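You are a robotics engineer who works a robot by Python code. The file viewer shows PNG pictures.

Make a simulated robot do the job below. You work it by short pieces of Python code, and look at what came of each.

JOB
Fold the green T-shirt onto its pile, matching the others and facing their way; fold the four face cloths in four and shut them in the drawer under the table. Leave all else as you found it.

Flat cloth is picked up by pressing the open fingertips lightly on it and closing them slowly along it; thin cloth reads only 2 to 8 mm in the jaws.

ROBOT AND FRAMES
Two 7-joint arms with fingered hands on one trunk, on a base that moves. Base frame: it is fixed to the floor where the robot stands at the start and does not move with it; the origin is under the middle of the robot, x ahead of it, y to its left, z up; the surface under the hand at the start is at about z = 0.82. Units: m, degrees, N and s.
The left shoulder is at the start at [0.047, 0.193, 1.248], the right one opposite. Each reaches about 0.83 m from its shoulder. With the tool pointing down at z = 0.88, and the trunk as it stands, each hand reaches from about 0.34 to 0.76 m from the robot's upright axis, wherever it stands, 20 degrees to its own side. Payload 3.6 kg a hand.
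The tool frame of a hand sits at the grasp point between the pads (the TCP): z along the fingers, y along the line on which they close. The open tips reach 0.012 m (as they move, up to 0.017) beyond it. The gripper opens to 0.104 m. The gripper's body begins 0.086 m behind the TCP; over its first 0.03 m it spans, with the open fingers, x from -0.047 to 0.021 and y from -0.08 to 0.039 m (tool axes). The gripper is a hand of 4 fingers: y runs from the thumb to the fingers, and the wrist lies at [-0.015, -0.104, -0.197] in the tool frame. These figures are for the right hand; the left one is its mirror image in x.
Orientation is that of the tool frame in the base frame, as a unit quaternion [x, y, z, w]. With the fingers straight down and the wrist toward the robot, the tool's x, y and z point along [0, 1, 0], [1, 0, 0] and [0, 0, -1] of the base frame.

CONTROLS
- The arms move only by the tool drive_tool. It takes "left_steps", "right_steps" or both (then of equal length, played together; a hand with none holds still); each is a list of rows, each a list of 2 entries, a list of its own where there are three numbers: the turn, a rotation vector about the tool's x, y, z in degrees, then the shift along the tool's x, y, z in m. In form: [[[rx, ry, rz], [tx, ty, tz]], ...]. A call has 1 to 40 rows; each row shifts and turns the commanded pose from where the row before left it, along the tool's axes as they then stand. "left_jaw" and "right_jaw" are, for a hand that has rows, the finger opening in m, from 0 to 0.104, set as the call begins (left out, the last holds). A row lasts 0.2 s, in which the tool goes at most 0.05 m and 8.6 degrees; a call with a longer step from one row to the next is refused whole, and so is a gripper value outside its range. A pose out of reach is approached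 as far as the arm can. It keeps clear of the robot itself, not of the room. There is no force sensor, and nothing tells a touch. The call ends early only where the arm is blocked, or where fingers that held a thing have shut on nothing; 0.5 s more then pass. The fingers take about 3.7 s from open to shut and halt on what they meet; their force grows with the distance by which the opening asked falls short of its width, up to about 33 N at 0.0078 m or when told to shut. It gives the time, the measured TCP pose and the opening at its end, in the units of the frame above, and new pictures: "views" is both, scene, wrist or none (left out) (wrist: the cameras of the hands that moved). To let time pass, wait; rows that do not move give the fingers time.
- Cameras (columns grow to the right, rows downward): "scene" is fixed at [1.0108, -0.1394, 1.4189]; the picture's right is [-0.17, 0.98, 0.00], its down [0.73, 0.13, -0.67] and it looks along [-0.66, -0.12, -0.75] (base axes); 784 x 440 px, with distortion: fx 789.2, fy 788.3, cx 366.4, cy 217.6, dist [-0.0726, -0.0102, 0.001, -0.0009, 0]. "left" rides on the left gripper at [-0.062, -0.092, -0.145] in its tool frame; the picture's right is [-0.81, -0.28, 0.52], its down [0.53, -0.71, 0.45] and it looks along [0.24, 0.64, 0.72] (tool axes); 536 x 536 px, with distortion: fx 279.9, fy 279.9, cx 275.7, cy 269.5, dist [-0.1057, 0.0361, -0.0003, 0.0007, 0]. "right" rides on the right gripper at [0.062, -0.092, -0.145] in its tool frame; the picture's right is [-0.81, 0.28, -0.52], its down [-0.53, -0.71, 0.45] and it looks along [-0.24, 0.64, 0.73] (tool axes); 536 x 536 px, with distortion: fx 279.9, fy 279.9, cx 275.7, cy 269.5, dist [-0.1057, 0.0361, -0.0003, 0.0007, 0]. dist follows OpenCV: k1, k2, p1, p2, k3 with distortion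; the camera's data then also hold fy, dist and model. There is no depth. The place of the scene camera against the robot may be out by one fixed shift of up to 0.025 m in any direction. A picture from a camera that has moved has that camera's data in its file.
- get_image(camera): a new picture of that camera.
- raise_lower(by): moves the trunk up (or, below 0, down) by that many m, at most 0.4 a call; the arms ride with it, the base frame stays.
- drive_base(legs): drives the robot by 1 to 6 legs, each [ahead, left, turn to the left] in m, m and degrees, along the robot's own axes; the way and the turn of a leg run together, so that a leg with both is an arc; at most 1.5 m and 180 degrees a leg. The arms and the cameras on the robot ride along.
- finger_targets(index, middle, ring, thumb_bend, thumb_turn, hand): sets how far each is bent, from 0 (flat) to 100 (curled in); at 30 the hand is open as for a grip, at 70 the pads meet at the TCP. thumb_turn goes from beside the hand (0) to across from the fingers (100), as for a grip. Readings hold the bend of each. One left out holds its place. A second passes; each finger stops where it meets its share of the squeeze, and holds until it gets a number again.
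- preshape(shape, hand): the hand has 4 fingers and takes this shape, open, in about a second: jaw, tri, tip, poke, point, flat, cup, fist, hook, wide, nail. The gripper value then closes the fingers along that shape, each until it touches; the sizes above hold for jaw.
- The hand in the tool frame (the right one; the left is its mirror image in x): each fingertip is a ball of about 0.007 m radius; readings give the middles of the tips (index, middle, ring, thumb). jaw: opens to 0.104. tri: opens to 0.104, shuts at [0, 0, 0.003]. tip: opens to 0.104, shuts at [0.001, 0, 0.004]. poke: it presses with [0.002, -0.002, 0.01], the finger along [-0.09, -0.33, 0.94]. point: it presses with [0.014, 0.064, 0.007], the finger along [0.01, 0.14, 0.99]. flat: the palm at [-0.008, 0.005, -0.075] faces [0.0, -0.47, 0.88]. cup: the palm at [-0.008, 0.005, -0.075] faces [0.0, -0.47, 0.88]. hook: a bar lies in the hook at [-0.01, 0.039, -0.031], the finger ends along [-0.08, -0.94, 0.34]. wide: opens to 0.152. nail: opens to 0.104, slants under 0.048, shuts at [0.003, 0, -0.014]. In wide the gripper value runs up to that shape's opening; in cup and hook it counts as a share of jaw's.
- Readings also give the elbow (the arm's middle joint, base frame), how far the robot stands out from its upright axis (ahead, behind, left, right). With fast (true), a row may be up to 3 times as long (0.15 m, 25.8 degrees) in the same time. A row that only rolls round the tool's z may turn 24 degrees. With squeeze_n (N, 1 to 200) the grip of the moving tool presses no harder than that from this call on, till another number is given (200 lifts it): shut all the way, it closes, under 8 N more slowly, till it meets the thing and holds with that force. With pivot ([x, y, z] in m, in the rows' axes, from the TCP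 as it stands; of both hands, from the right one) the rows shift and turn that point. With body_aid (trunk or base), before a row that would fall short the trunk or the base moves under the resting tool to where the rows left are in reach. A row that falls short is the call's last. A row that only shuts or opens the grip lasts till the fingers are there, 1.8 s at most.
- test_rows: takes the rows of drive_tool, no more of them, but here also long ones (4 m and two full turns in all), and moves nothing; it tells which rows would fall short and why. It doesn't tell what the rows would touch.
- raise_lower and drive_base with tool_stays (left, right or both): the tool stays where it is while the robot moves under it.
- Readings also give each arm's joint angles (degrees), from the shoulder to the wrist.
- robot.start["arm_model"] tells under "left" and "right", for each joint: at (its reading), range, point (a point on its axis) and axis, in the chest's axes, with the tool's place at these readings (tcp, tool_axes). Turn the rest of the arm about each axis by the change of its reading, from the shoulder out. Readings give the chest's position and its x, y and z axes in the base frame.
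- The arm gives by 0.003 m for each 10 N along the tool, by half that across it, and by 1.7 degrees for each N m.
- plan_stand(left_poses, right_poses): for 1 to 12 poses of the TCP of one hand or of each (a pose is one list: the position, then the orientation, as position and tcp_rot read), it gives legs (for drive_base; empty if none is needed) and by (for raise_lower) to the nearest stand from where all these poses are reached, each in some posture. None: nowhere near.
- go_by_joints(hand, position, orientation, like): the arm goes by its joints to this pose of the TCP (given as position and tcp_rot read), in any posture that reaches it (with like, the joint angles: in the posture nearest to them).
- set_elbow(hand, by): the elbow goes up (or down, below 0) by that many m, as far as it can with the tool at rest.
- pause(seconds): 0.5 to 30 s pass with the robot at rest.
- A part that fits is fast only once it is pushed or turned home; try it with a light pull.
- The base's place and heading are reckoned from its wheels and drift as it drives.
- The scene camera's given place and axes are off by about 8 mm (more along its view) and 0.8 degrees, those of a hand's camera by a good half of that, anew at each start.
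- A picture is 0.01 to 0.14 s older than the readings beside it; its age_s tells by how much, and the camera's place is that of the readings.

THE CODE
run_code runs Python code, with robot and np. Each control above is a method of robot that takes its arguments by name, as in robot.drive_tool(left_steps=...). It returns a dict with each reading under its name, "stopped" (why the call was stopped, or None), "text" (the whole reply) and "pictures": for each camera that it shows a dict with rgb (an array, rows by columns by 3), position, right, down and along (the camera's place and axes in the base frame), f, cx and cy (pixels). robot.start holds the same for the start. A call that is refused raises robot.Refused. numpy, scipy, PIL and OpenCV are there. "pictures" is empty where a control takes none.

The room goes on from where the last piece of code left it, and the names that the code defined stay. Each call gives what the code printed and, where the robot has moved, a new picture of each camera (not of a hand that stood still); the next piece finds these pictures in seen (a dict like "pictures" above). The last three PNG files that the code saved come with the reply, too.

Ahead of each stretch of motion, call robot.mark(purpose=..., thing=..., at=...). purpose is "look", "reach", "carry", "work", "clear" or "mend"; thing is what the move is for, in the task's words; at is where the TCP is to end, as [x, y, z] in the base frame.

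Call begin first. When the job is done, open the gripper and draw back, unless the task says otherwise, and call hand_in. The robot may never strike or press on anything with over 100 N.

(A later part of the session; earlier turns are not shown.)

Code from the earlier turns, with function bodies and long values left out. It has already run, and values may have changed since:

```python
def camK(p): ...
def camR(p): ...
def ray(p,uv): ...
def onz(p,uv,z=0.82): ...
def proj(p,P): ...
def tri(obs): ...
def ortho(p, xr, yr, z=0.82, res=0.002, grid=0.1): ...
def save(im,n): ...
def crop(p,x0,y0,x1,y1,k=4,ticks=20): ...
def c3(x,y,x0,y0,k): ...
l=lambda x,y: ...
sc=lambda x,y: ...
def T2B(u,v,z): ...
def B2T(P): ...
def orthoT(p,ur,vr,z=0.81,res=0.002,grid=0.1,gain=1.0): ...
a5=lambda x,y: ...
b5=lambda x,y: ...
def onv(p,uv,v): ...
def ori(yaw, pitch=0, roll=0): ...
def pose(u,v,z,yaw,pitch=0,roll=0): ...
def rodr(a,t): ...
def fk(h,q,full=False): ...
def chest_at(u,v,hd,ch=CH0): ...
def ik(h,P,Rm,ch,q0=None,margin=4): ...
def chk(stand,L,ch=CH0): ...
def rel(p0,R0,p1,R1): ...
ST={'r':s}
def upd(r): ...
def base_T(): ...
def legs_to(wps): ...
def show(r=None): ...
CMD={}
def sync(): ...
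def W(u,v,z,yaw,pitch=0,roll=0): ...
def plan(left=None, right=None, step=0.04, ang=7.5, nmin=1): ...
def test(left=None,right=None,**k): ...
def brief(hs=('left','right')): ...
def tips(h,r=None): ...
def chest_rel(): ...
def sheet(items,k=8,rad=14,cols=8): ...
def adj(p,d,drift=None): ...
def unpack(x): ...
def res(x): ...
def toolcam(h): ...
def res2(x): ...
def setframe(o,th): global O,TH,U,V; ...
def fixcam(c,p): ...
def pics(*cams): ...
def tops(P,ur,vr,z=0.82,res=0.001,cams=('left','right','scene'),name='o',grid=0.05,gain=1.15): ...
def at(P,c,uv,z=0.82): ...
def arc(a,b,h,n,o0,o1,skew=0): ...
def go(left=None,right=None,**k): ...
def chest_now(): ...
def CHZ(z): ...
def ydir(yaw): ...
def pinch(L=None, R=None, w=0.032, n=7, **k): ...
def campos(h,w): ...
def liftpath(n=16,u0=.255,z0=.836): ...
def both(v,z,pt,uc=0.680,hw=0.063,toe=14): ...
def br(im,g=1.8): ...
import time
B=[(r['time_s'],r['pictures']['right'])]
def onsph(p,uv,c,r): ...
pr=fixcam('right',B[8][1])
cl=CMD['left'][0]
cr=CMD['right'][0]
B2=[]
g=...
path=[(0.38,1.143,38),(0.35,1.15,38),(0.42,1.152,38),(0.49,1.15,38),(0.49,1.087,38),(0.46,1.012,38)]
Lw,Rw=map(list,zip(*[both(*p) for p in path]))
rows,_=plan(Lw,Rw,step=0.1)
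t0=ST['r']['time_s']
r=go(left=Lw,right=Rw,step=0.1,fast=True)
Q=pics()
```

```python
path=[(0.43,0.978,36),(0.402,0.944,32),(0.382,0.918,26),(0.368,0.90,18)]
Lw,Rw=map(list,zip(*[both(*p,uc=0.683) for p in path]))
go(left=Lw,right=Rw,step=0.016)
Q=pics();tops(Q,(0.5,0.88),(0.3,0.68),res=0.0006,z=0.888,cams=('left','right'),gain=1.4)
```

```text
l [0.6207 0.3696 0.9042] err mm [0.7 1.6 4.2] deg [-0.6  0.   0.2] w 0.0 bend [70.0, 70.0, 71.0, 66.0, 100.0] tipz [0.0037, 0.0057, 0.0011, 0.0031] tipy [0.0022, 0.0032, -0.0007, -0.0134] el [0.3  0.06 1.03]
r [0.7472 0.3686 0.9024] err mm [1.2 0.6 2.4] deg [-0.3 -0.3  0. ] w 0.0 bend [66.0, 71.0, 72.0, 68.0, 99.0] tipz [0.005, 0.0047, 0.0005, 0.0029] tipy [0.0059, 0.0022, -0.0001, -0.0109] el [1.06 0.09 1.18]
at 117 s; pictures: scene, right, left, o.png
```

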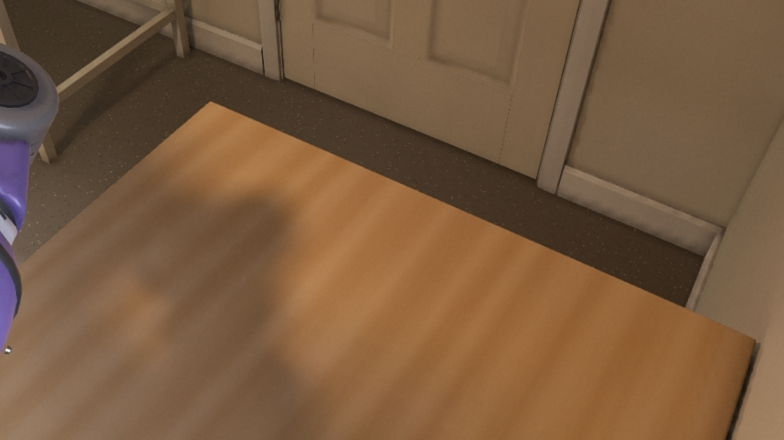

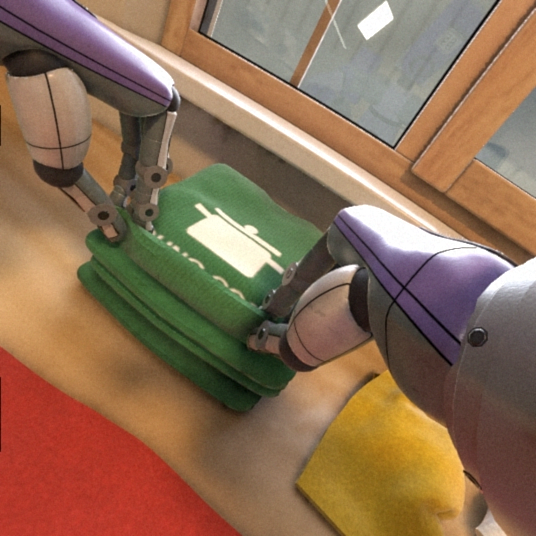

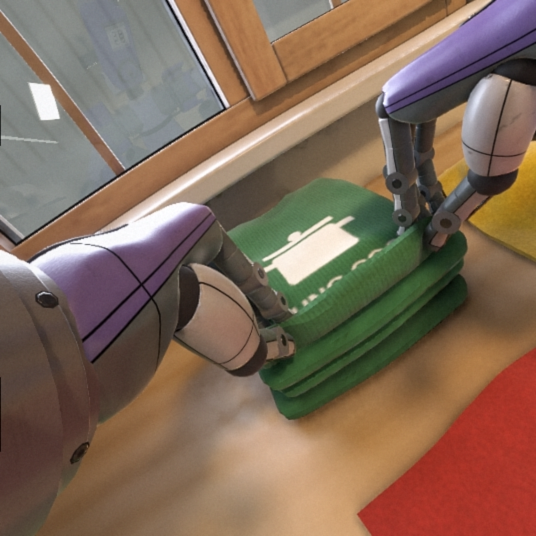

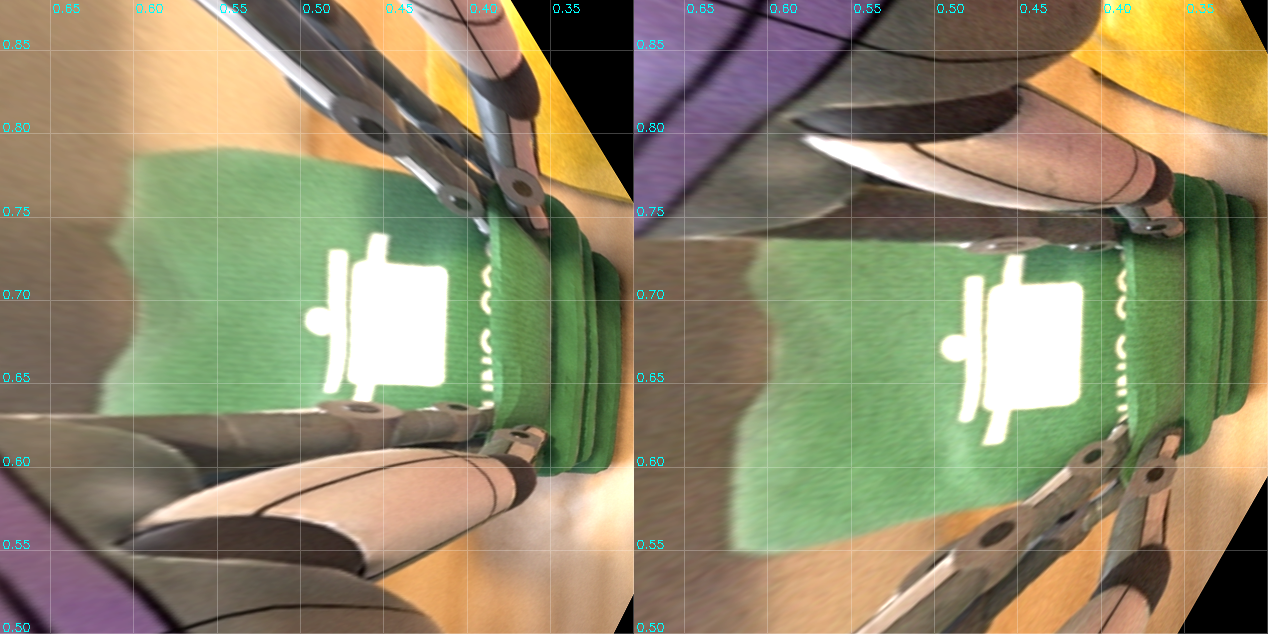

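```python
path=[(0.368,0.906,17),(0.368,0.909,13),(0.368,0.911,8),(0.368,0.913,3),(0.368,0.914,-2),(0.368,0.915,-6),(0.35,0.915,-8),(0.322,0.913,-8),(0.30,0.95,-2)]
Lw,Rw=map(list,zip(*[both(*p,uc=0.683) for p in path]));st=[.02]*6+[.01,.012,.025]
robot.mark(purpose='clear',thing='green T-shirt',at=list(Lw[-1][0]))
go(left=Lw,right=Rw,step=st,lj=0.036,rj=0.036)
Q=pics();tops(Q,(0.5,0.88),(0.3,0.68),res=0.0006,z=0.9,cams=('left','right'),gain=1.2)
```

```text
l [0.62   0.3    0.9496] err mm [-0.   0.  -0.4] deg [ 0.1 -0.1 -0. ] w 0.0356 bend [56.0, 56.0, 56.0, 57.0, 100.0] tipz [0.0043, 0.0044, 0.0, 0.0033] tipy [0.0261, 0.0251, 0.0244, -0.0261] el [0.3  0.09 1.08]
r [0.7464 0.3001 0.9505] err mm [0.4 0.1 0.5] deg [-0.4 -0.1  0.2] w 0.0359 bend [56.0, 56.0, 56.0, 56.0, 100.0] tipz [0.0043, 0.0041, -0.0005, 0.003] tipy [0.0247, 0.0245, 0.0255, -0.0262] el [1.05 0.09 1.25]
at 120 s; pictures: scene, right, left, o.png
```

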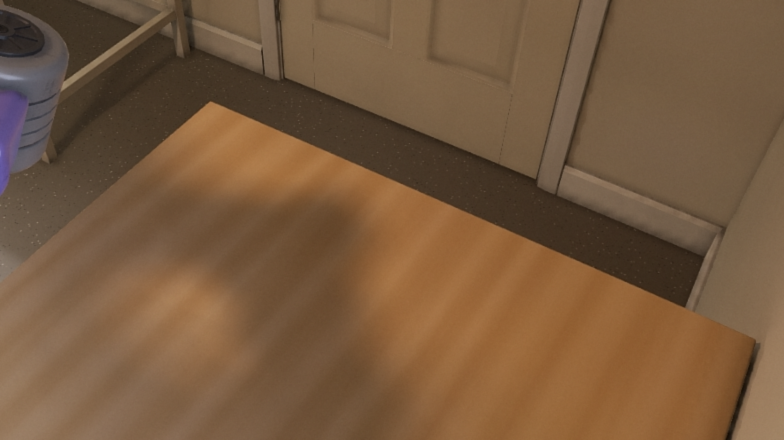

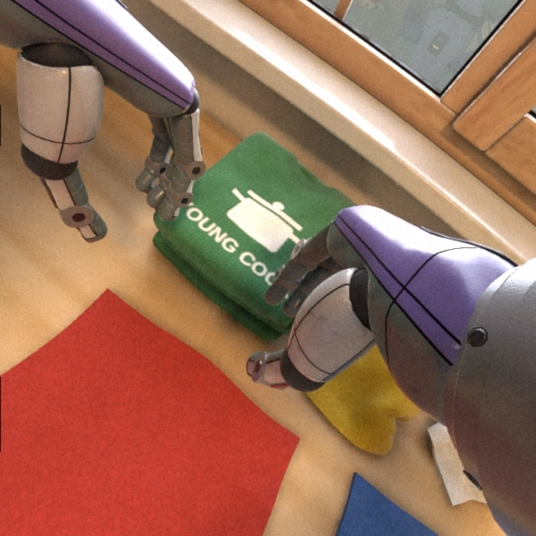

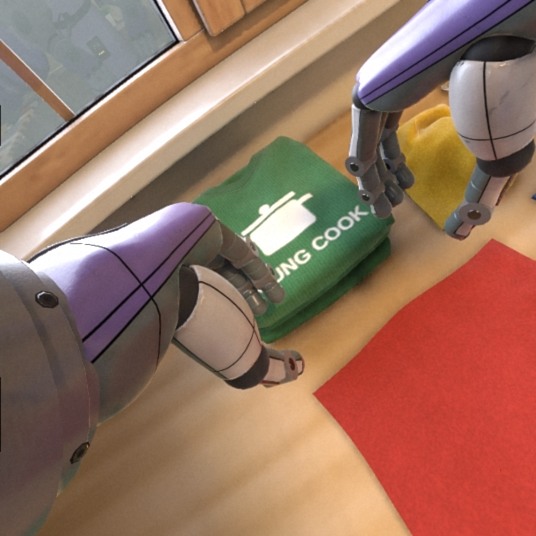

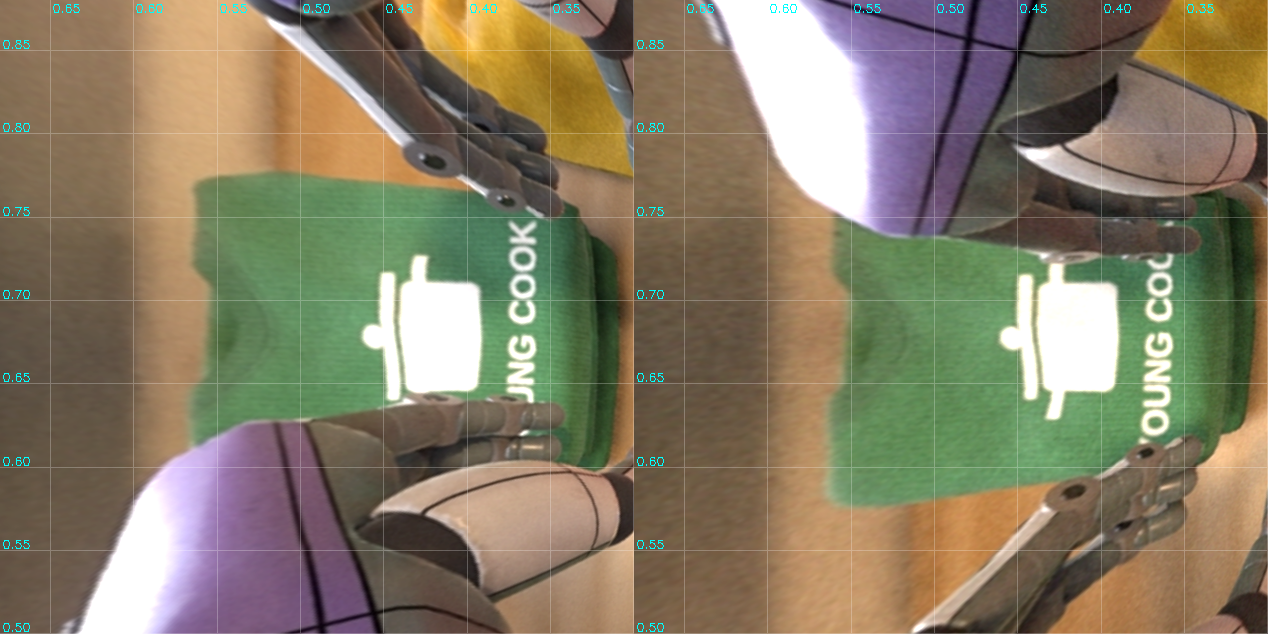

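```python
for a,b_ in (((107,288),(314,395)),((299,438),(492,238))):
    X,e=tri([(Q['right'],a),(Q['left'],b_)]);print(B2T(X),e,at(Q,'right',a,0.821),at(Q,'left',b_,0.821))
robot.mark(purpose='reach',thing='red face cloth',at=list(T2B(.62,.25,.83)))
r=upd(robot.set_elbow(hand='right',by=-0.22));show()
r=upd(robot.drive_base(legs=legs_to([(0.725,-0.335,90)])));show();sync()
Q=pics();tops(Q,(0.5,1.25),(-0.05,0.62),res=0.001,z=0.821,cams=('left','right'),gain=1.1)
```

```text
[0.5978 0.2821 0.8205] [0.0005, 0.0005] [0.598  0.2825 0.821 ] [0.5979 0.2814 0.821 ]
[0.8465 0.2874 0.8218] [0.0009, 0.0009] [0.8467 0.2867 0.821 ] [0.8472 0.2885 0.821 ]
stopped: None t 122.5 base [ 0.65  -0.201 89.819] out [0.57, 0.26, 0.43, 0.45] trunk [-0.437, 0.1] chest [ 0.6543 -0.1561  1.2135] pitch 24.9
  left [0.6199 0.2995 0.9497] w 0.0356 q [82.8, 36.1, -62.8, 115.3, 45.1, -79.8, 57.7] el [0.299 0.096 1.074]
  right [0.7468 0.3003 0.9493] w 0.0359 q [69.3, 39.5, -44.9, 117.8, 44.9, -83.3, 45.2] el [1.03  0.055 1.038]
stopped: None t 124.3 base [ 0.728 -0.333 90.419] out [0.56, 0.26, 0.43, 0.45] trunk [-0.436, 0.1] chest [ 0.7288 -0.2903  1.2136] pitch 24.8
  left [0.6923 0.1651 0.9504] w 0.0356 q [82.8, 36.0, -62.8, 115.5, 44.8, -79.9, 57.8] el [ 0.372 -0.04   1.075]
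  right [0.8187 0.1662 0.9502] w 0.0359 q [69.5, 39.6, -45.1, 118.0, 44.9, -83.3, 45.3] el [ 1.103 -0.077  1.039]
at 124 s; pictures: scene, right, left, o.png
```

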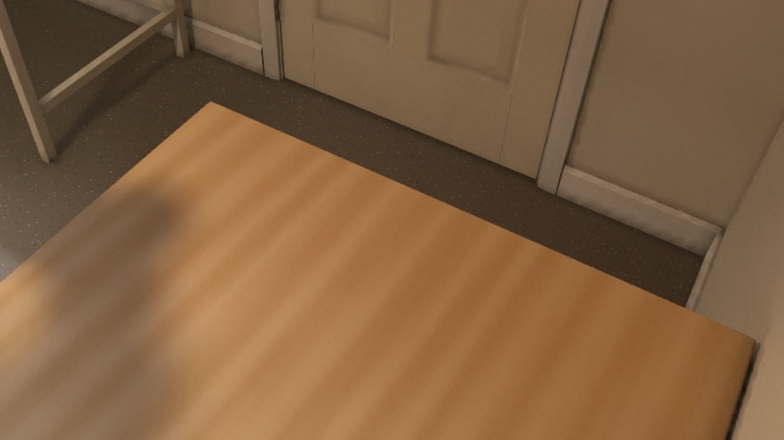

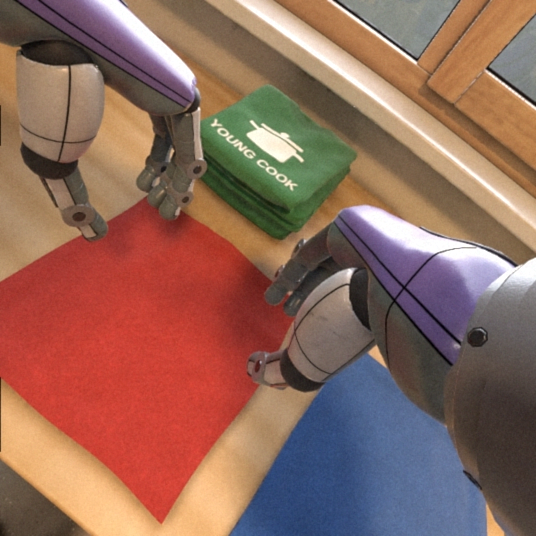

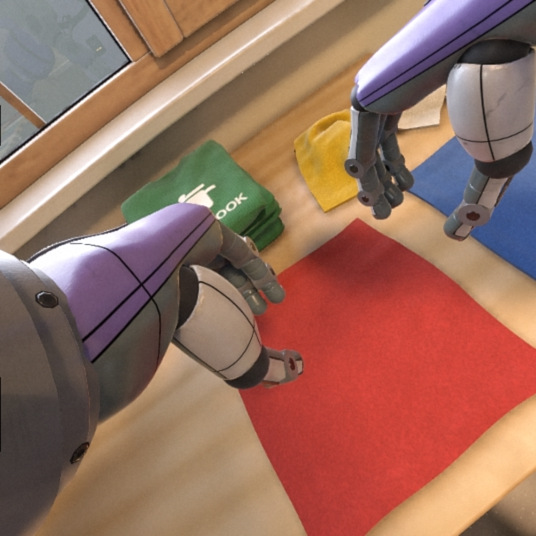

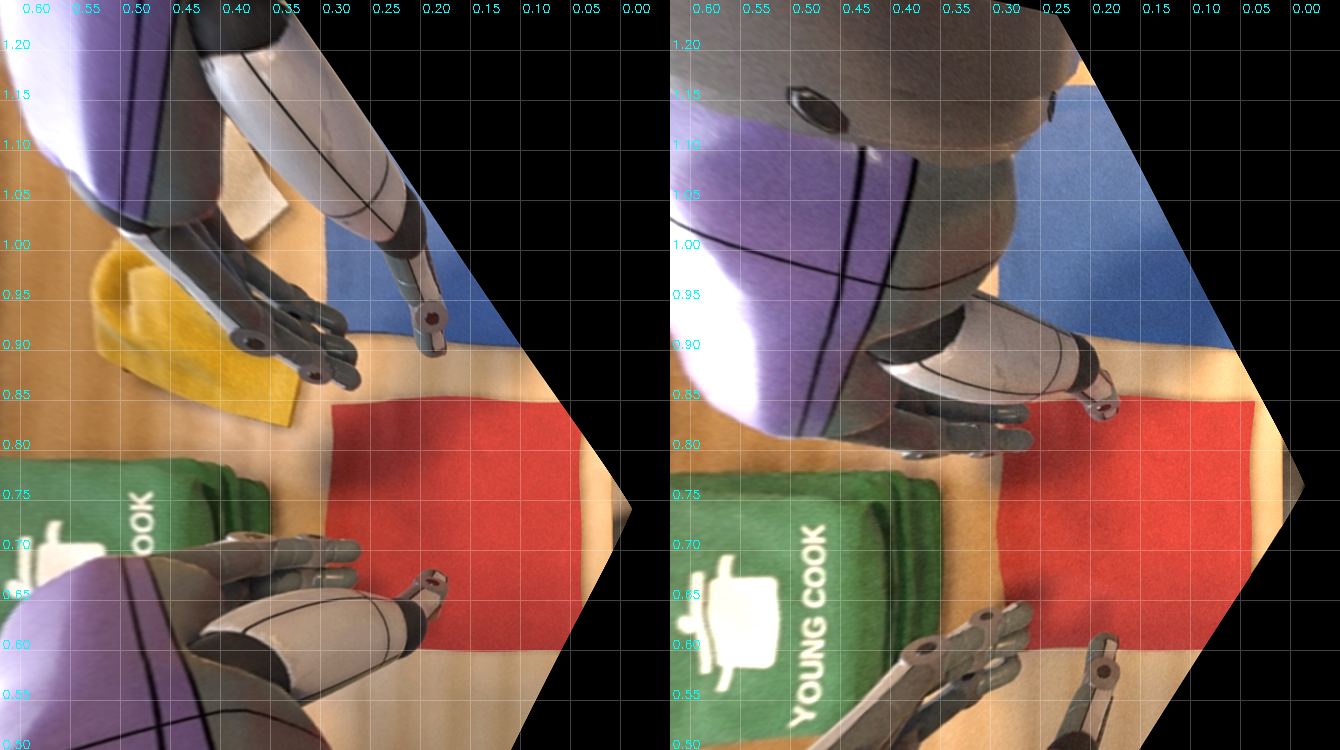

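```python
gl=(.622,.265,.831,87,-0.012);gr=(.822,.270,.831,93,-0.012)
LA=[W(.63,.255,.885,85,0,-2),W(.622,.265,.85,87)];RA=[W(.822,.26,.885,95,0,2),W(.822,.27,.85,93)]
Lw=arc((.621,.253,.833),(.622,.088,.846),.07,12,(87,0),(87,12));Rw=arc((.823,.258,.833),(.825,.093,.846),.07,12,(93,0),(93,12))
test(left=LA+Lw+[W(.622,.02,.845,87,-10)],right=RA+Rw+[W(.825,.025,.845,93,-10)])
robot.mark(purpose='reach',thing='red face cloth',at=list(T2B(*gl[:3])))
go(left=LA,right=RA,lj=0.03,rj=0.03,step=0.03)
pinch(L=gl,R=gr,w=0.03)
```

```text
20 rows: every row is in reach
left fingertips at the last pose, as now bent (base frame): [[0.903, -0.633, 0.836], [0.887, -0.627, 0.836], [0.872, -0.619, 0.84], [0.876, -0.677, 0.846]]
right fingertips at the last pose, as now bent (base frame): [[1.079, -0.699, 0.836], [1.095, -0.705, 0.836], [1.111, -0.708, 0.84], [1.069, -0.749, 0.846]]
l [0.6223 0.2647 0.8496] err mm [ 0.3 -0.3 -0.4] deg [0.2 0.2 0.2] w 0.0286 bend [58.0, 58.0, 59.0, 59.0, 100.0] tipz [0.0038, 0.0037, 0.0, 0.0028] tipy [0.0228, 0.0224, 0.0225, -0.0219] el [ 0.39 -0.04  1.05]
r [0.8219 0.2701 0.8499] err mm [-0.1  0.1 -0.1] deg [ 0.1  0.1 -0.1] w 0.0282 bend [59.0, 58.0, 59.0, 59.0, 100.0] tipz [0.0042, 0.0043, 0.0004, 0.0031] tipy [0.0214, 0.0218, 0.0226, -0.0232] el [ 1.03 -0.05  1.02]
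l [0.6217 0.2653 0.8336] err mm [-0.3  0.3  2.6] deg [-0.2  0.   0.2] w 0.029 bend [59.0, 59.0, 59.0, 59.0, 100.0] tipz [0.0038, 0.0037, 0.0, 0.0028] tipy [0.0228, 0.0224, 0.0225, -0.0219] el [ 0.4  -0.04  1.05]
r [0.8221 0.2705 0.8339] err mm [0.1 0.5 2.9] deg [ 0.   0.1 -0.1] w 0.0286 bend [59.0, 59.0, 59.0, 59.0, 100.0] tipz [0.0042, 0.0043, 0.0004, 0.0031] tipy [0.0214, 0.0218, 0.0226, -0.0232] el [ 1.03 -0.05  1.01]
l [0.6215 0.254  0.8342] err mm [0.1 1.  3.2] deg [-0.2  0.   0.2] w 0.0 bend [69.0, 70.0, 72.0, 70.0, 100.0] tipz [0.0048, 0.0039, 0.0013, 0.0039] tipy [0.0048, 0.0063, -0.0005, -0.0116] el [ 0.39 -0.05  1.04]
r [0.8219 0.259  0.8339] err mm [-0.7  1.   2.9] deg [ 0.   0.2 -0.1] w 0.0007 bend [70.0, 71.0, 71.0, 68.0, 100.0] tipz [0.0048, 0.0037, 0.0004, 0.0025] tipy [0.0073, 0.0035, 0.0026, -0.0118] el [ 1.04 -0.06  1.01]
at 129 s; pictures: scene, right, left
```

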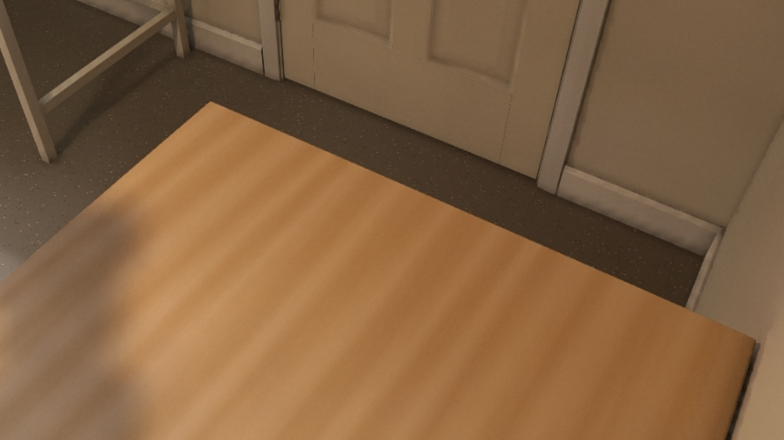

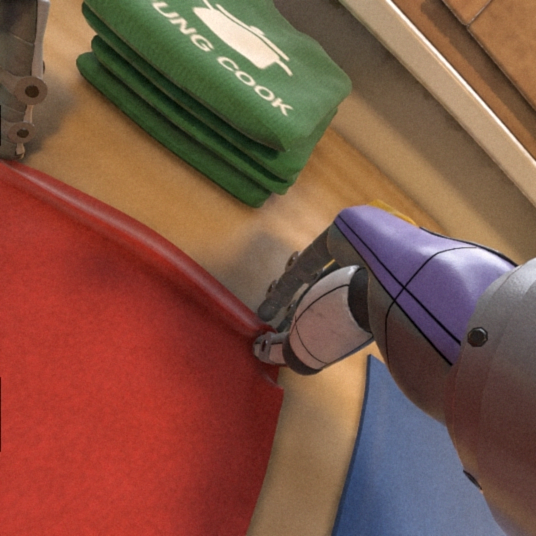

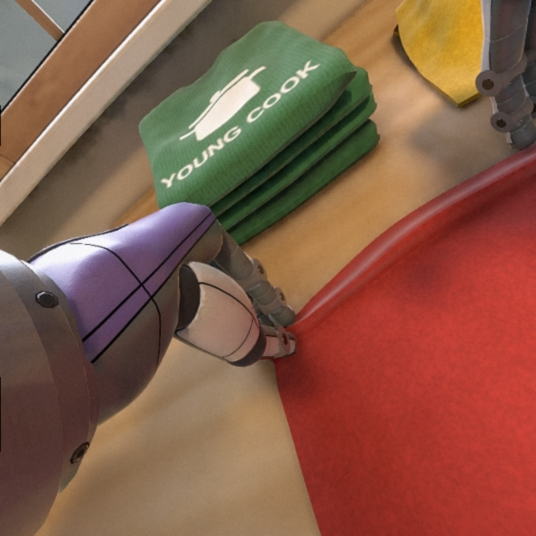

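```python
robot.mark(purpose='work',thing='red face cloth',at=list(Lw[-1][0]))
go(left=Lw,right=Rw)
Q=pics();tops(Q,(0.53,0.92),(-0.03,0.33),res=0.0006,z=0.824,cams=('left','right'),gain=1.1)
```

```text
l [0.6219 0.0886 0.8461] err mm [-0.1  0.6  0.1] deg [0. 0. 0.] w 0.0 bend [67.0, 71.0, 72.0, 71.0, 100.0] tipz [0.0049, 0.005, 0.0013, 0.0035] tipy [0.0066, 0.0024, -0.0005, -0.0075] el [ 0.32 -0.13  1.02]
r [0.8246 0.0926 0.8459] err mm [-0.4 -0.4 -0.1] deg [-0.1  0.  -0.1] w 0.0 bend [70.0, 71.0, 72.0, 69.0, 100.0] tipz [0.0048, 0.0048, -0.0001, 0.0026] tipy [0.0073, 0.0023, -0.0009, -0.0097] el [ 1.11 -0.16  0.98]
at 132 s; pictures: scene, right, left, o.png
```

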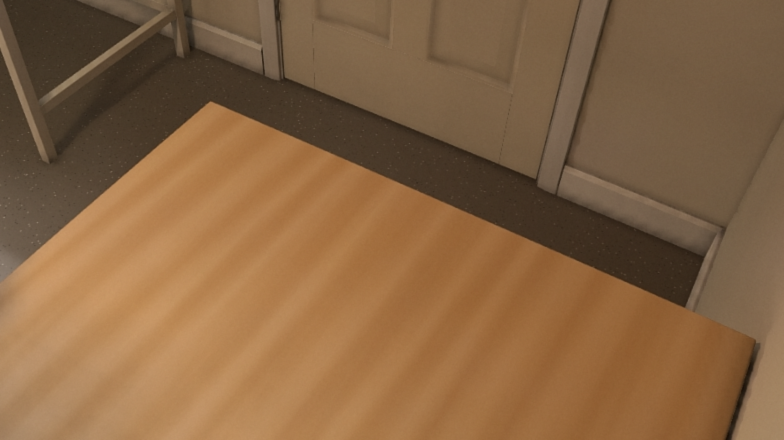

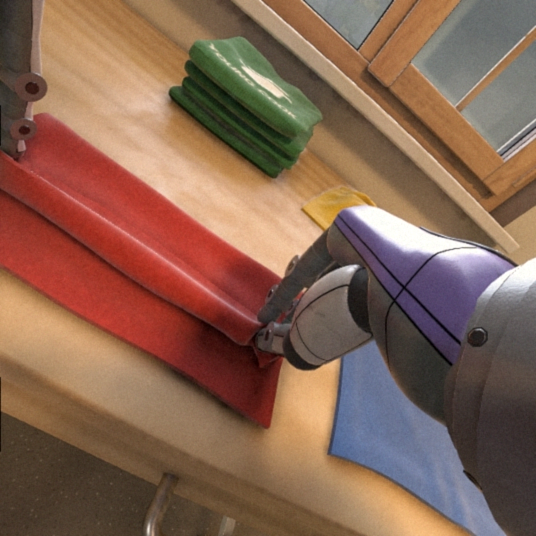

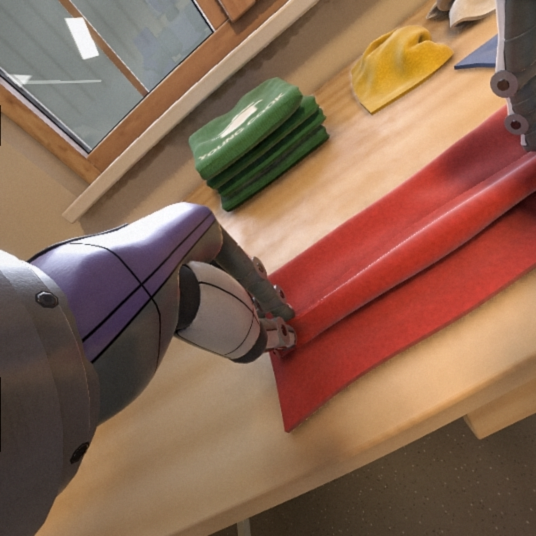

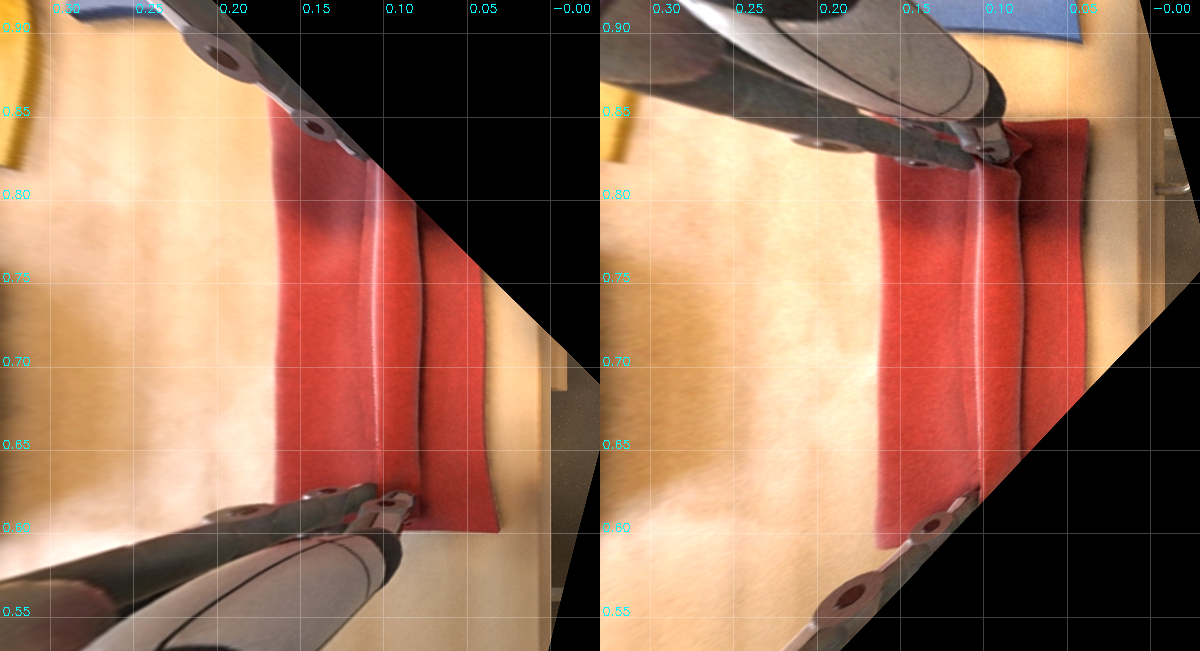

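```python
def brushpath(u,v,z0,yaw,p0,dirn,dist,zb,pb,zup=0.885,roll=0):
    # open in place while pitching to pb, then stroke 'dist' along dirn*tool y, then rise
    d=ydir(yaw)*dirn;c=np.array([u,v]);L=[W(u,v,z0+(zb+0.002-z0)*t,yaw,p0+(pb-p0)*t,roll) for t in (0,.25,.5,.75,1)]
    L+=[W(*(c+d*0.015),zb,yaw,pb,roll),W(*(c+d*dist),zb,yaw,pb,roll),W(*(c+d*(dist+0.004)),zup,yaw,pb/2,roll)]
    return L
BST=[.02]*5+[.01,.013,.025]
Lw=brushpath(.622,.088,.846,88,12,-1,0.068,.844,-10);Rw=brushpath(.825,.093,.846,92,12,-1,0.068,.844,-10)
robot.mark(purpose='clear',thing='red face cloth',at=list(Lw[-1][0]))
go(left=Lw,right=Rw,lj=0.03,rj=0.03,step=BST)
Q=pics();tops(Q,(0.53,0.92),(-0.03,0.33),res=0.0006,z=0.824,cams=('left','right'),gain=1.1)
```

```text
l [0.6193 0.017  0.8851] err mm [-0.2  0.9  0.1] deg [ 0.1 -0.3 -0.1] w 0.0308 bend [59.0, 58.0, 59.0, 58.0, 100.0] tipz [0.0045, 0.0037, 0.0008, 0.0029] tipy [0.0218, 0.0222, 0.0209, -0.0226] el [ 0.32 -0.11  1.04]
r [0.8272 0.0216 0.8844] err mm [-0.3  0.5 -0.6] deg [0.2 0.  0.2] w 0.0275 bend [58.0, 58.0, 59.0, 59.0, 100.0] tipz [0.004, 0.0044, -0.0004, 0.003] tipy [0.0225, 0.0222, 0.0217, -0.0226] el [ 1.11 -0.14  0.99]
at 136 s; pictures: scene, right, left, o.png
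```

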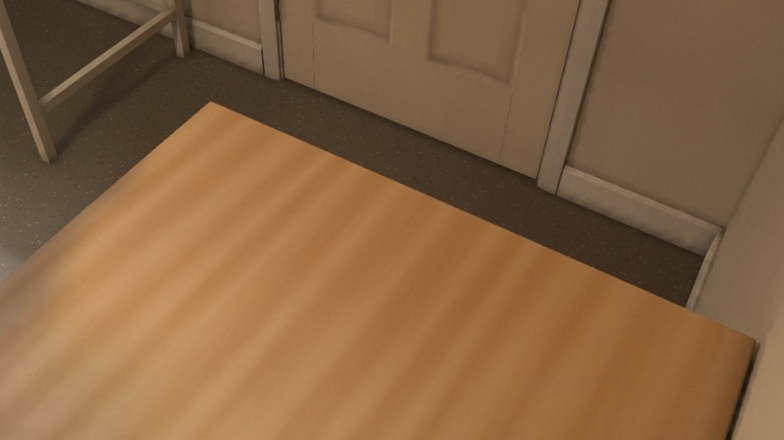

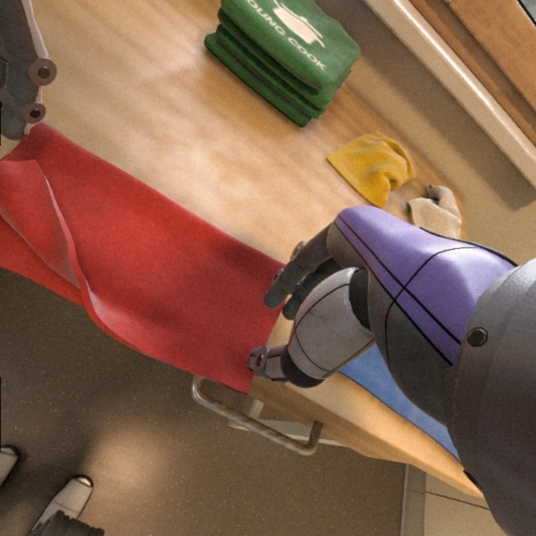

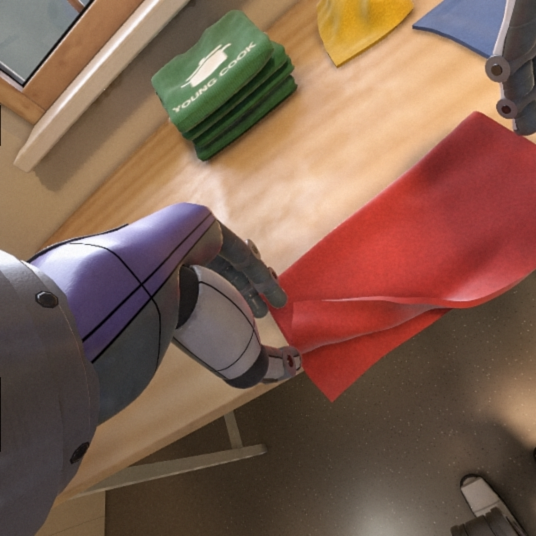

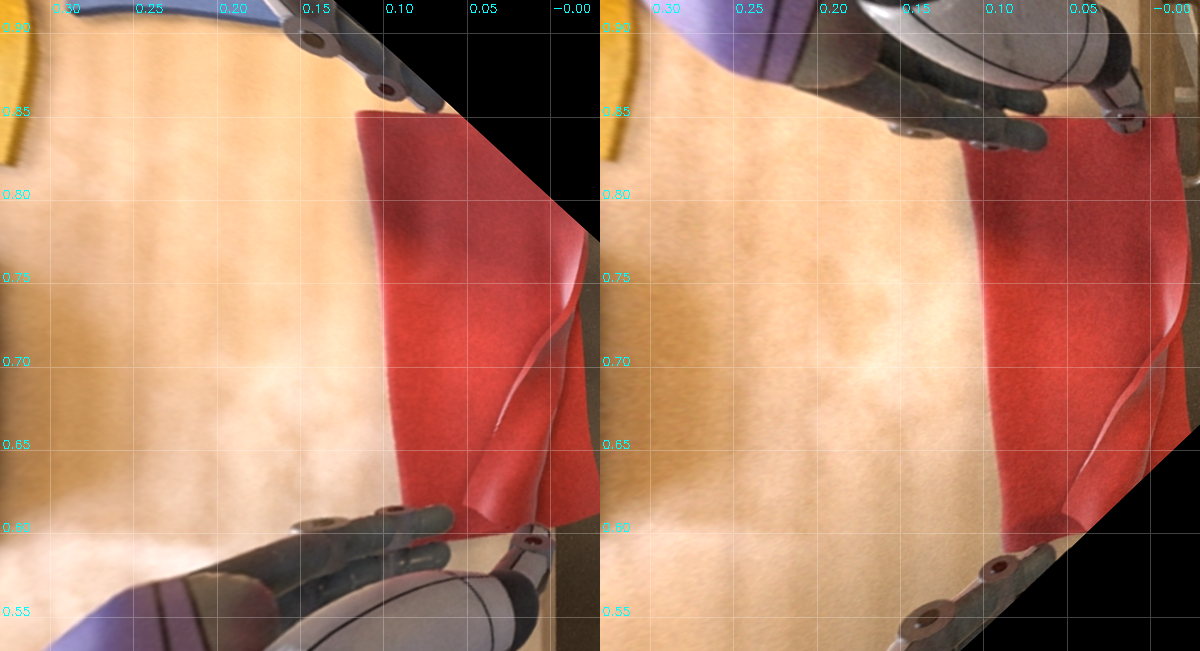

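```python
LA=[W(.63,.017,.885,88,-12),W(.635,.019,.875,88,-20),W(.635,.019,.8535,88,-20)];RA=[W(.81,.045,.87,94,0),W(.80,.055,.85,96,0),W(.80,.055,.8345,96,0)]
LB=[W(.635,-.003,.8535,88,-20)];RB=[W(.80,.12,.8345,90,0)]
test(left=LA+LB,right=RA+RB,step=0.01)
robot.mark(purpose='mend',thing='red face cloth',at=list(RB[0][0]))
go(left=[LA[0]]*3+[LA[1]]*4+[LA[2]],right=[RA[0]]*3+[RA[1]]*4+[RA[2]],lj=0.075,step=0.012)
print(tips('left'))
```

```text
17 rows: every row is in reach
left fingertips at the last pose, as now bent (base frame): [[0.904, -0.664, 0.842], [0.888, -0.658, 0.842], [0.873, -0.65, 0.845], [0.881, -0.7, 0.858]]
right fingertips at the last pose, as now bent (base frame): [[1.092, -0.603, 0.83], [1.108, -0.61, 0.83], [1.124, -0.616, 0.834], [1.081, -0.647, 0.831]]
l [0.6342 0.0196 0.8532] err mm [-0.8  0.6 -0.3] deg [ 0.   0.  -0.1] w 0.0737 bend [41.0, 41.0, 41.0, 42.0, 99.0] tipz [0.004, 0.0043, 0.0012, 0.0038] tipy [0.0439, 0.0439, 0.045, -0.0461] el [ 0.35 -0.1   1.03]
r [0.7996 0.0561 0.837 ] err mm [-0.4  1.1  2.5] deg [ 0.1 -0.   0.3] w 0.0277 bend [59.0, 59.0, 59.0, 59.0, 100.0] tipz [0.004, 0.0044, -0.0004, 0.003] tipy [0.0225, 0.0222, 0.0217, -0.0226] el [ 1.09 -0.14  0.98]
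[[ 0.6411  0.0592  0.8344]
 [ 0.6246  0.0597  0.8341]
 [ 0.6074  0.0624  0.8367]
 [ 0.6331 -0.025   0.8654]]
at 140 s; pictures: scene, right, left
```

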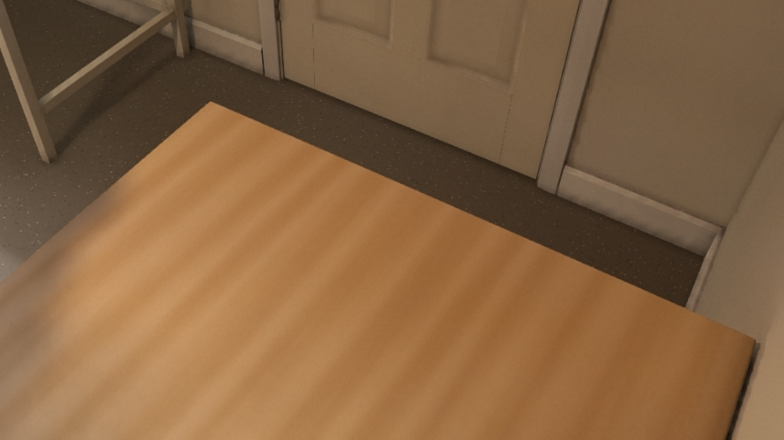

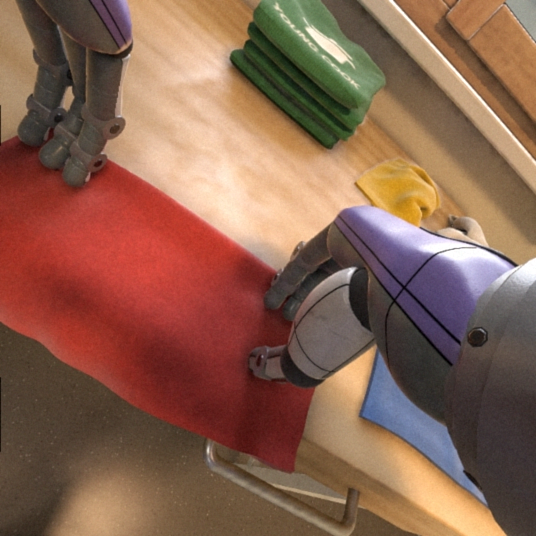

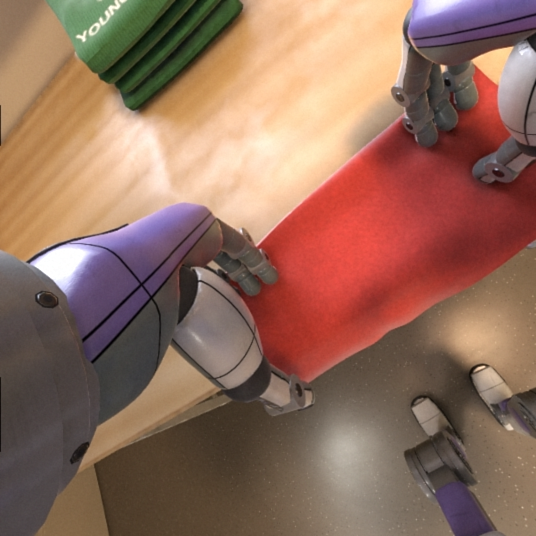

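```python
robot.mark(purpose='mend',thing='red face cloth',at=list(T2B(.80,.125,.8345)))
go(left=[W(.635,.022,.865,88,-18),W(.60,.05,.89,86,-10),W(.56,.08,.91,84,-3),W(.55,.09,.915,84,0)],right=[W(.80,.056,.8345,96),W(.80,.09,.8345,93),W(.80,.125,.8345,90),W(.80,.125,.865,92)],step=[.02,.02,.02,.015],lj=0.03)
Q=pics();tops(Q,(0.53,0.92),(-0.03,0.33),res=0.0006,z=0.825,cams=('left','right'),gain=1.1)
```

```text
l [0.5496 0.0909 0.9153] err mm [-0.4  0.9  0.3] deg [-0.  -0.1  0. ] w 0.0297 bend [59.0, 58.0, 59.0, 59.0, 100.0] tipz [0.0031, 0.0041, -0.0004, 0.004] tipy [0.0217, 0.0221, 0.0231, -0.0233] el [ 0.27 -0.15  1.1 ]
r [0.7998 0.1253 0.8649] err mm [-0.2  0.3 -0.1] deg [-0.2 -0.2  0.2] w 0.0284 bend [58.0, 58.0, 59.0, 59.0, 100.0] tipz [0.0039, 0.004, -0.0004, 0.003] tipy [0.0237, 0.0226, 0.0217, -0.0226] el [ 1.07 -0.1   0.99]
at 142 s; pictures: scene, right, left, o.png
```

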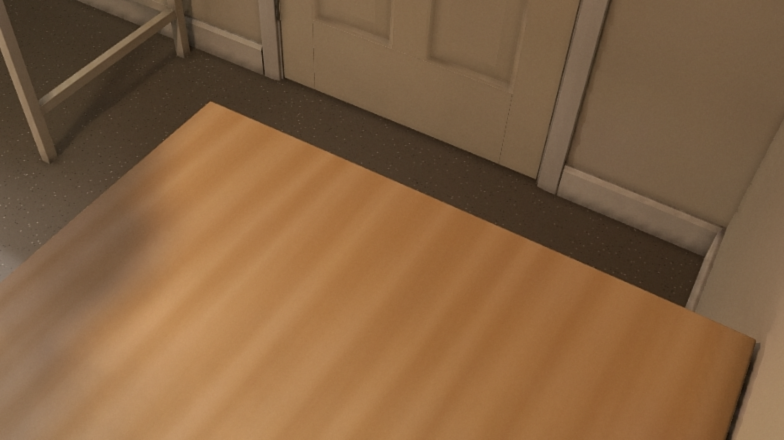

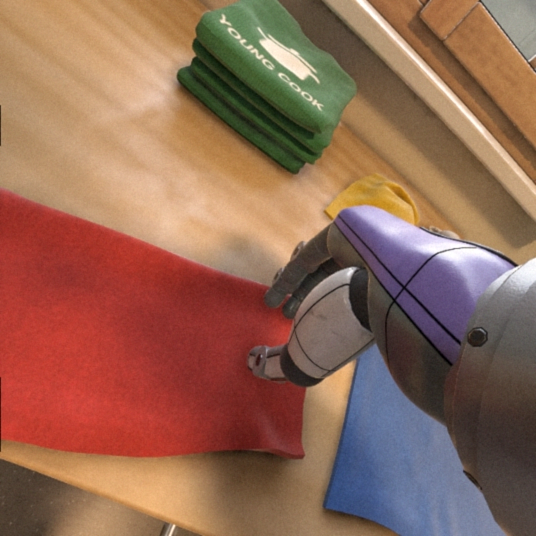

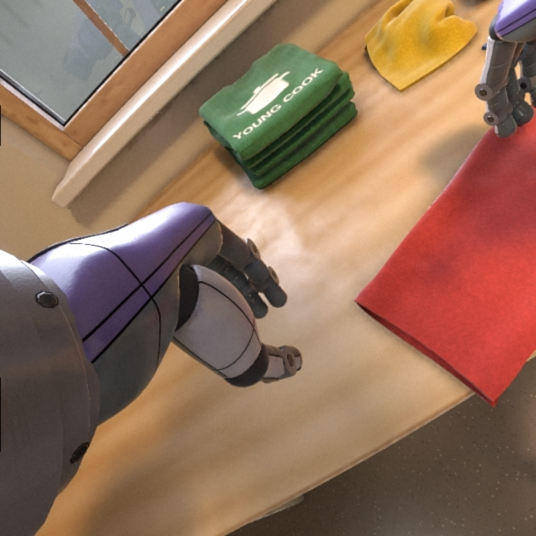

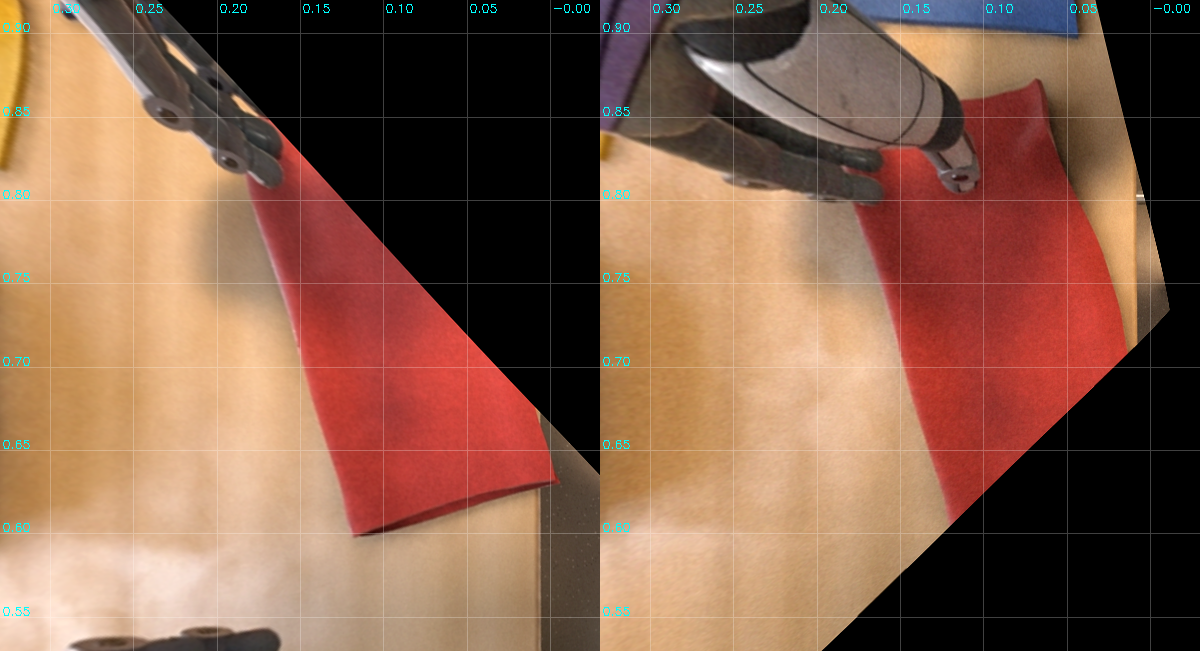

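```python
print(at(Q,'left',(356,301),0.824),at(Q,'left',(495,405),0.824),at(Q,'right',(304,458),0.83))
gl=(.634,.058,.8315,16,0.012)
LA=[W(.60,.07,.89,45),W(.634,.058,.853,16)];RA=[W(.88,.15,.92,92),W(.97,.17,.94,92)]
c0=np.array(gl[:2])+ydir(16)*0.012;c1=c0+ydir(16)*0.167
Lw=arc((*c0,.834),(*c1,.851),.068,12,(16,0),(16,-12))
test(left=LA+Lw,right=RA+[RA[-1]]*12)
robot.mark(purpose='reach',thing='red face cloth',at=list(T2B(*gl[:3])))
go(left=LA,right=RA,lj=0.032,step=0.035)
pinch(L=gl,w=0.032)
Q=pics()
```

```text
[0.5993 0.1166 0.824 ] [ 0.6322 -0.0052  0.824 ] [0.8699 0.0654 0.83  ]
22 rows: every row is in reach
left fingertips at the last pose, as now bent (base frame): [[1.11, -0.648, 0.842], [1.112, -0.631, 0.842], [1.115, -0.614, 0.846], [1.067, -0.638, 0.852]]
right fingertips at the last pose, as now bent (base frame): [[1.268, -0.619, 0.936], [1.284, -0.624, 0.936], [1.3, -0.631, 0.94], [1.258, -0.664, 0.937]]
l [0.6334 0.0587 0.8531] err mm [-0.6  0.7  0.1] deg [0.1 0.1 0.2] w 0.0312 bend [58.0, 58.0, 58.0, 59.0, 100.0] tipz [0.0035, 0.0033, -0.0007, 0.0035] tipy [0.0236, 0.0232, 0.0228, -0.0235] el [ 0.29 -0.12  1.09]
r [0.9699 0.1708 0.9409] err mm [-0.1  0.8  0.9] deg [-0.  -0.1  0.2] w 0.0284 bend [58.0, 58.0, 59.0, 59.0, 100.0] tipz [0.0043, 0.004, -0.0004, 0.003] tipy [0.0221, 0.0226, 0.0217, -0.0226] el [ 1.18 -0.14  1.08]
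l [0.6349 0.0595 0.8346] err mm [0.9 1.5 3.1] deg [-0.4  0.3  0.1] w 0.0315 bend [59.0, 59.0, 58.0, 59.0, 100.0] tipz [0.0029, 0.003, 0.0004, 0.0035] tipy [0.0218, 0.0226, 0.0232, -0.0235] el [ 0.3  -0.12  1.08]
l [0.6465 0.063  0.8356] err mm [0.9 1.7 4.1] deg [-0.4  0.4  0.2] w 0.0009 bend [70.0, 70.0, 71.0, 68.0, 100.0] tipz [0.0037, 0.0041, -0.0005, 0.004] tipy [0.0071, 0.0053, 0.0004, -0.0113] el [ 0.3  -0.11  1.07]
at 147 s; pictures: scene, right, left
```

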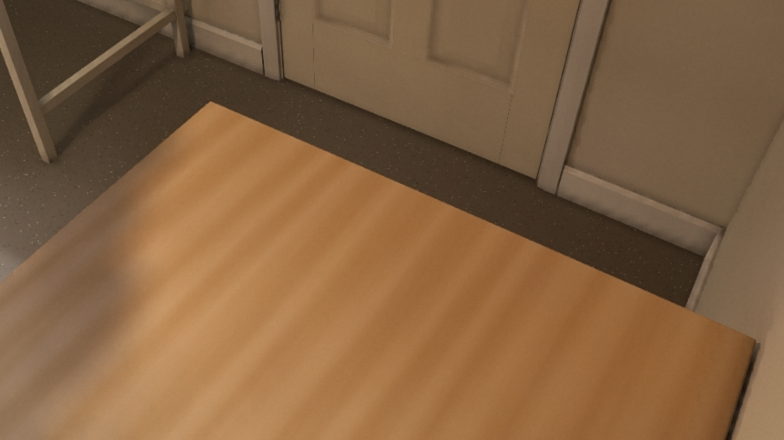

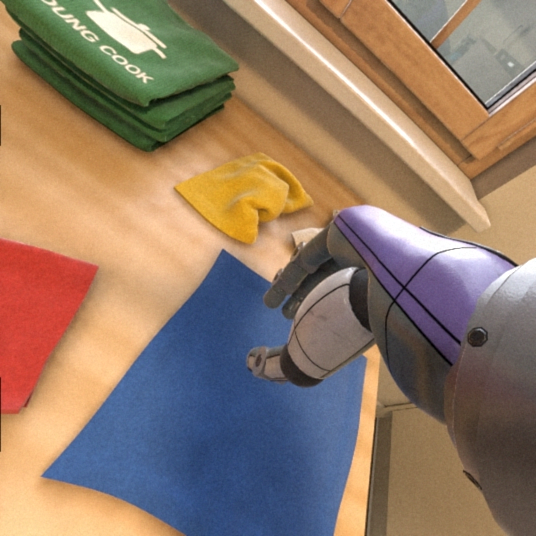

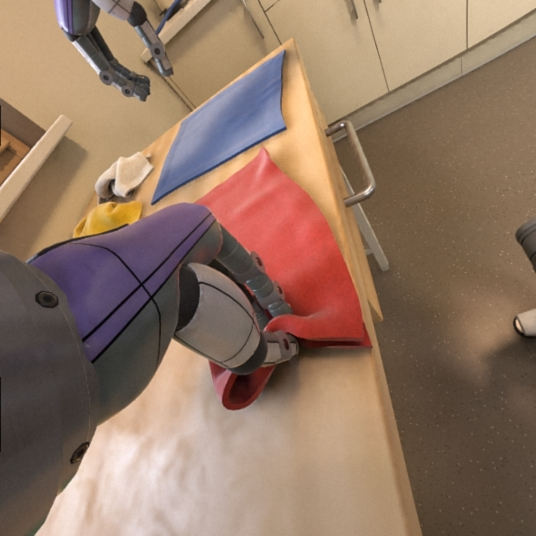

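```python
print(at(Q,'right',(98,266),0.824),at(Q,'right',(27,407),0.824),at(Q,'left',(264,147),0.826))
robot.mark(purpose='work',thing='red face cloth',at=list(Lw[-1][0]))
go(left=Lw)
Q=pics();tops(Q,(0.6,0.98),(-0.03,0.33),res=0.0006,z=0.827,cams=('left','right'),gain=1.1)
```

```text
[0.8313 0.1893 0.824 ] [0.8648 0.0724 0.824 ] [0.8674 0.0727 0.826 ]
l [0.8059 0.1089 0.8505] err mm [-0.1  1.5 -0.5] deg [-0.   0.2  0.2] w 0.0 bend [70.0, 71.0, 72.0, 69.0, 100.0] tipz [0.0045, 0.0018, 0.0001, 0.003] tipy [0.0067, 0.0029, -0.0001, -0.0096] el [0.47 0.   1.07]
at 150 s; pictures: scene, left, o.png
```

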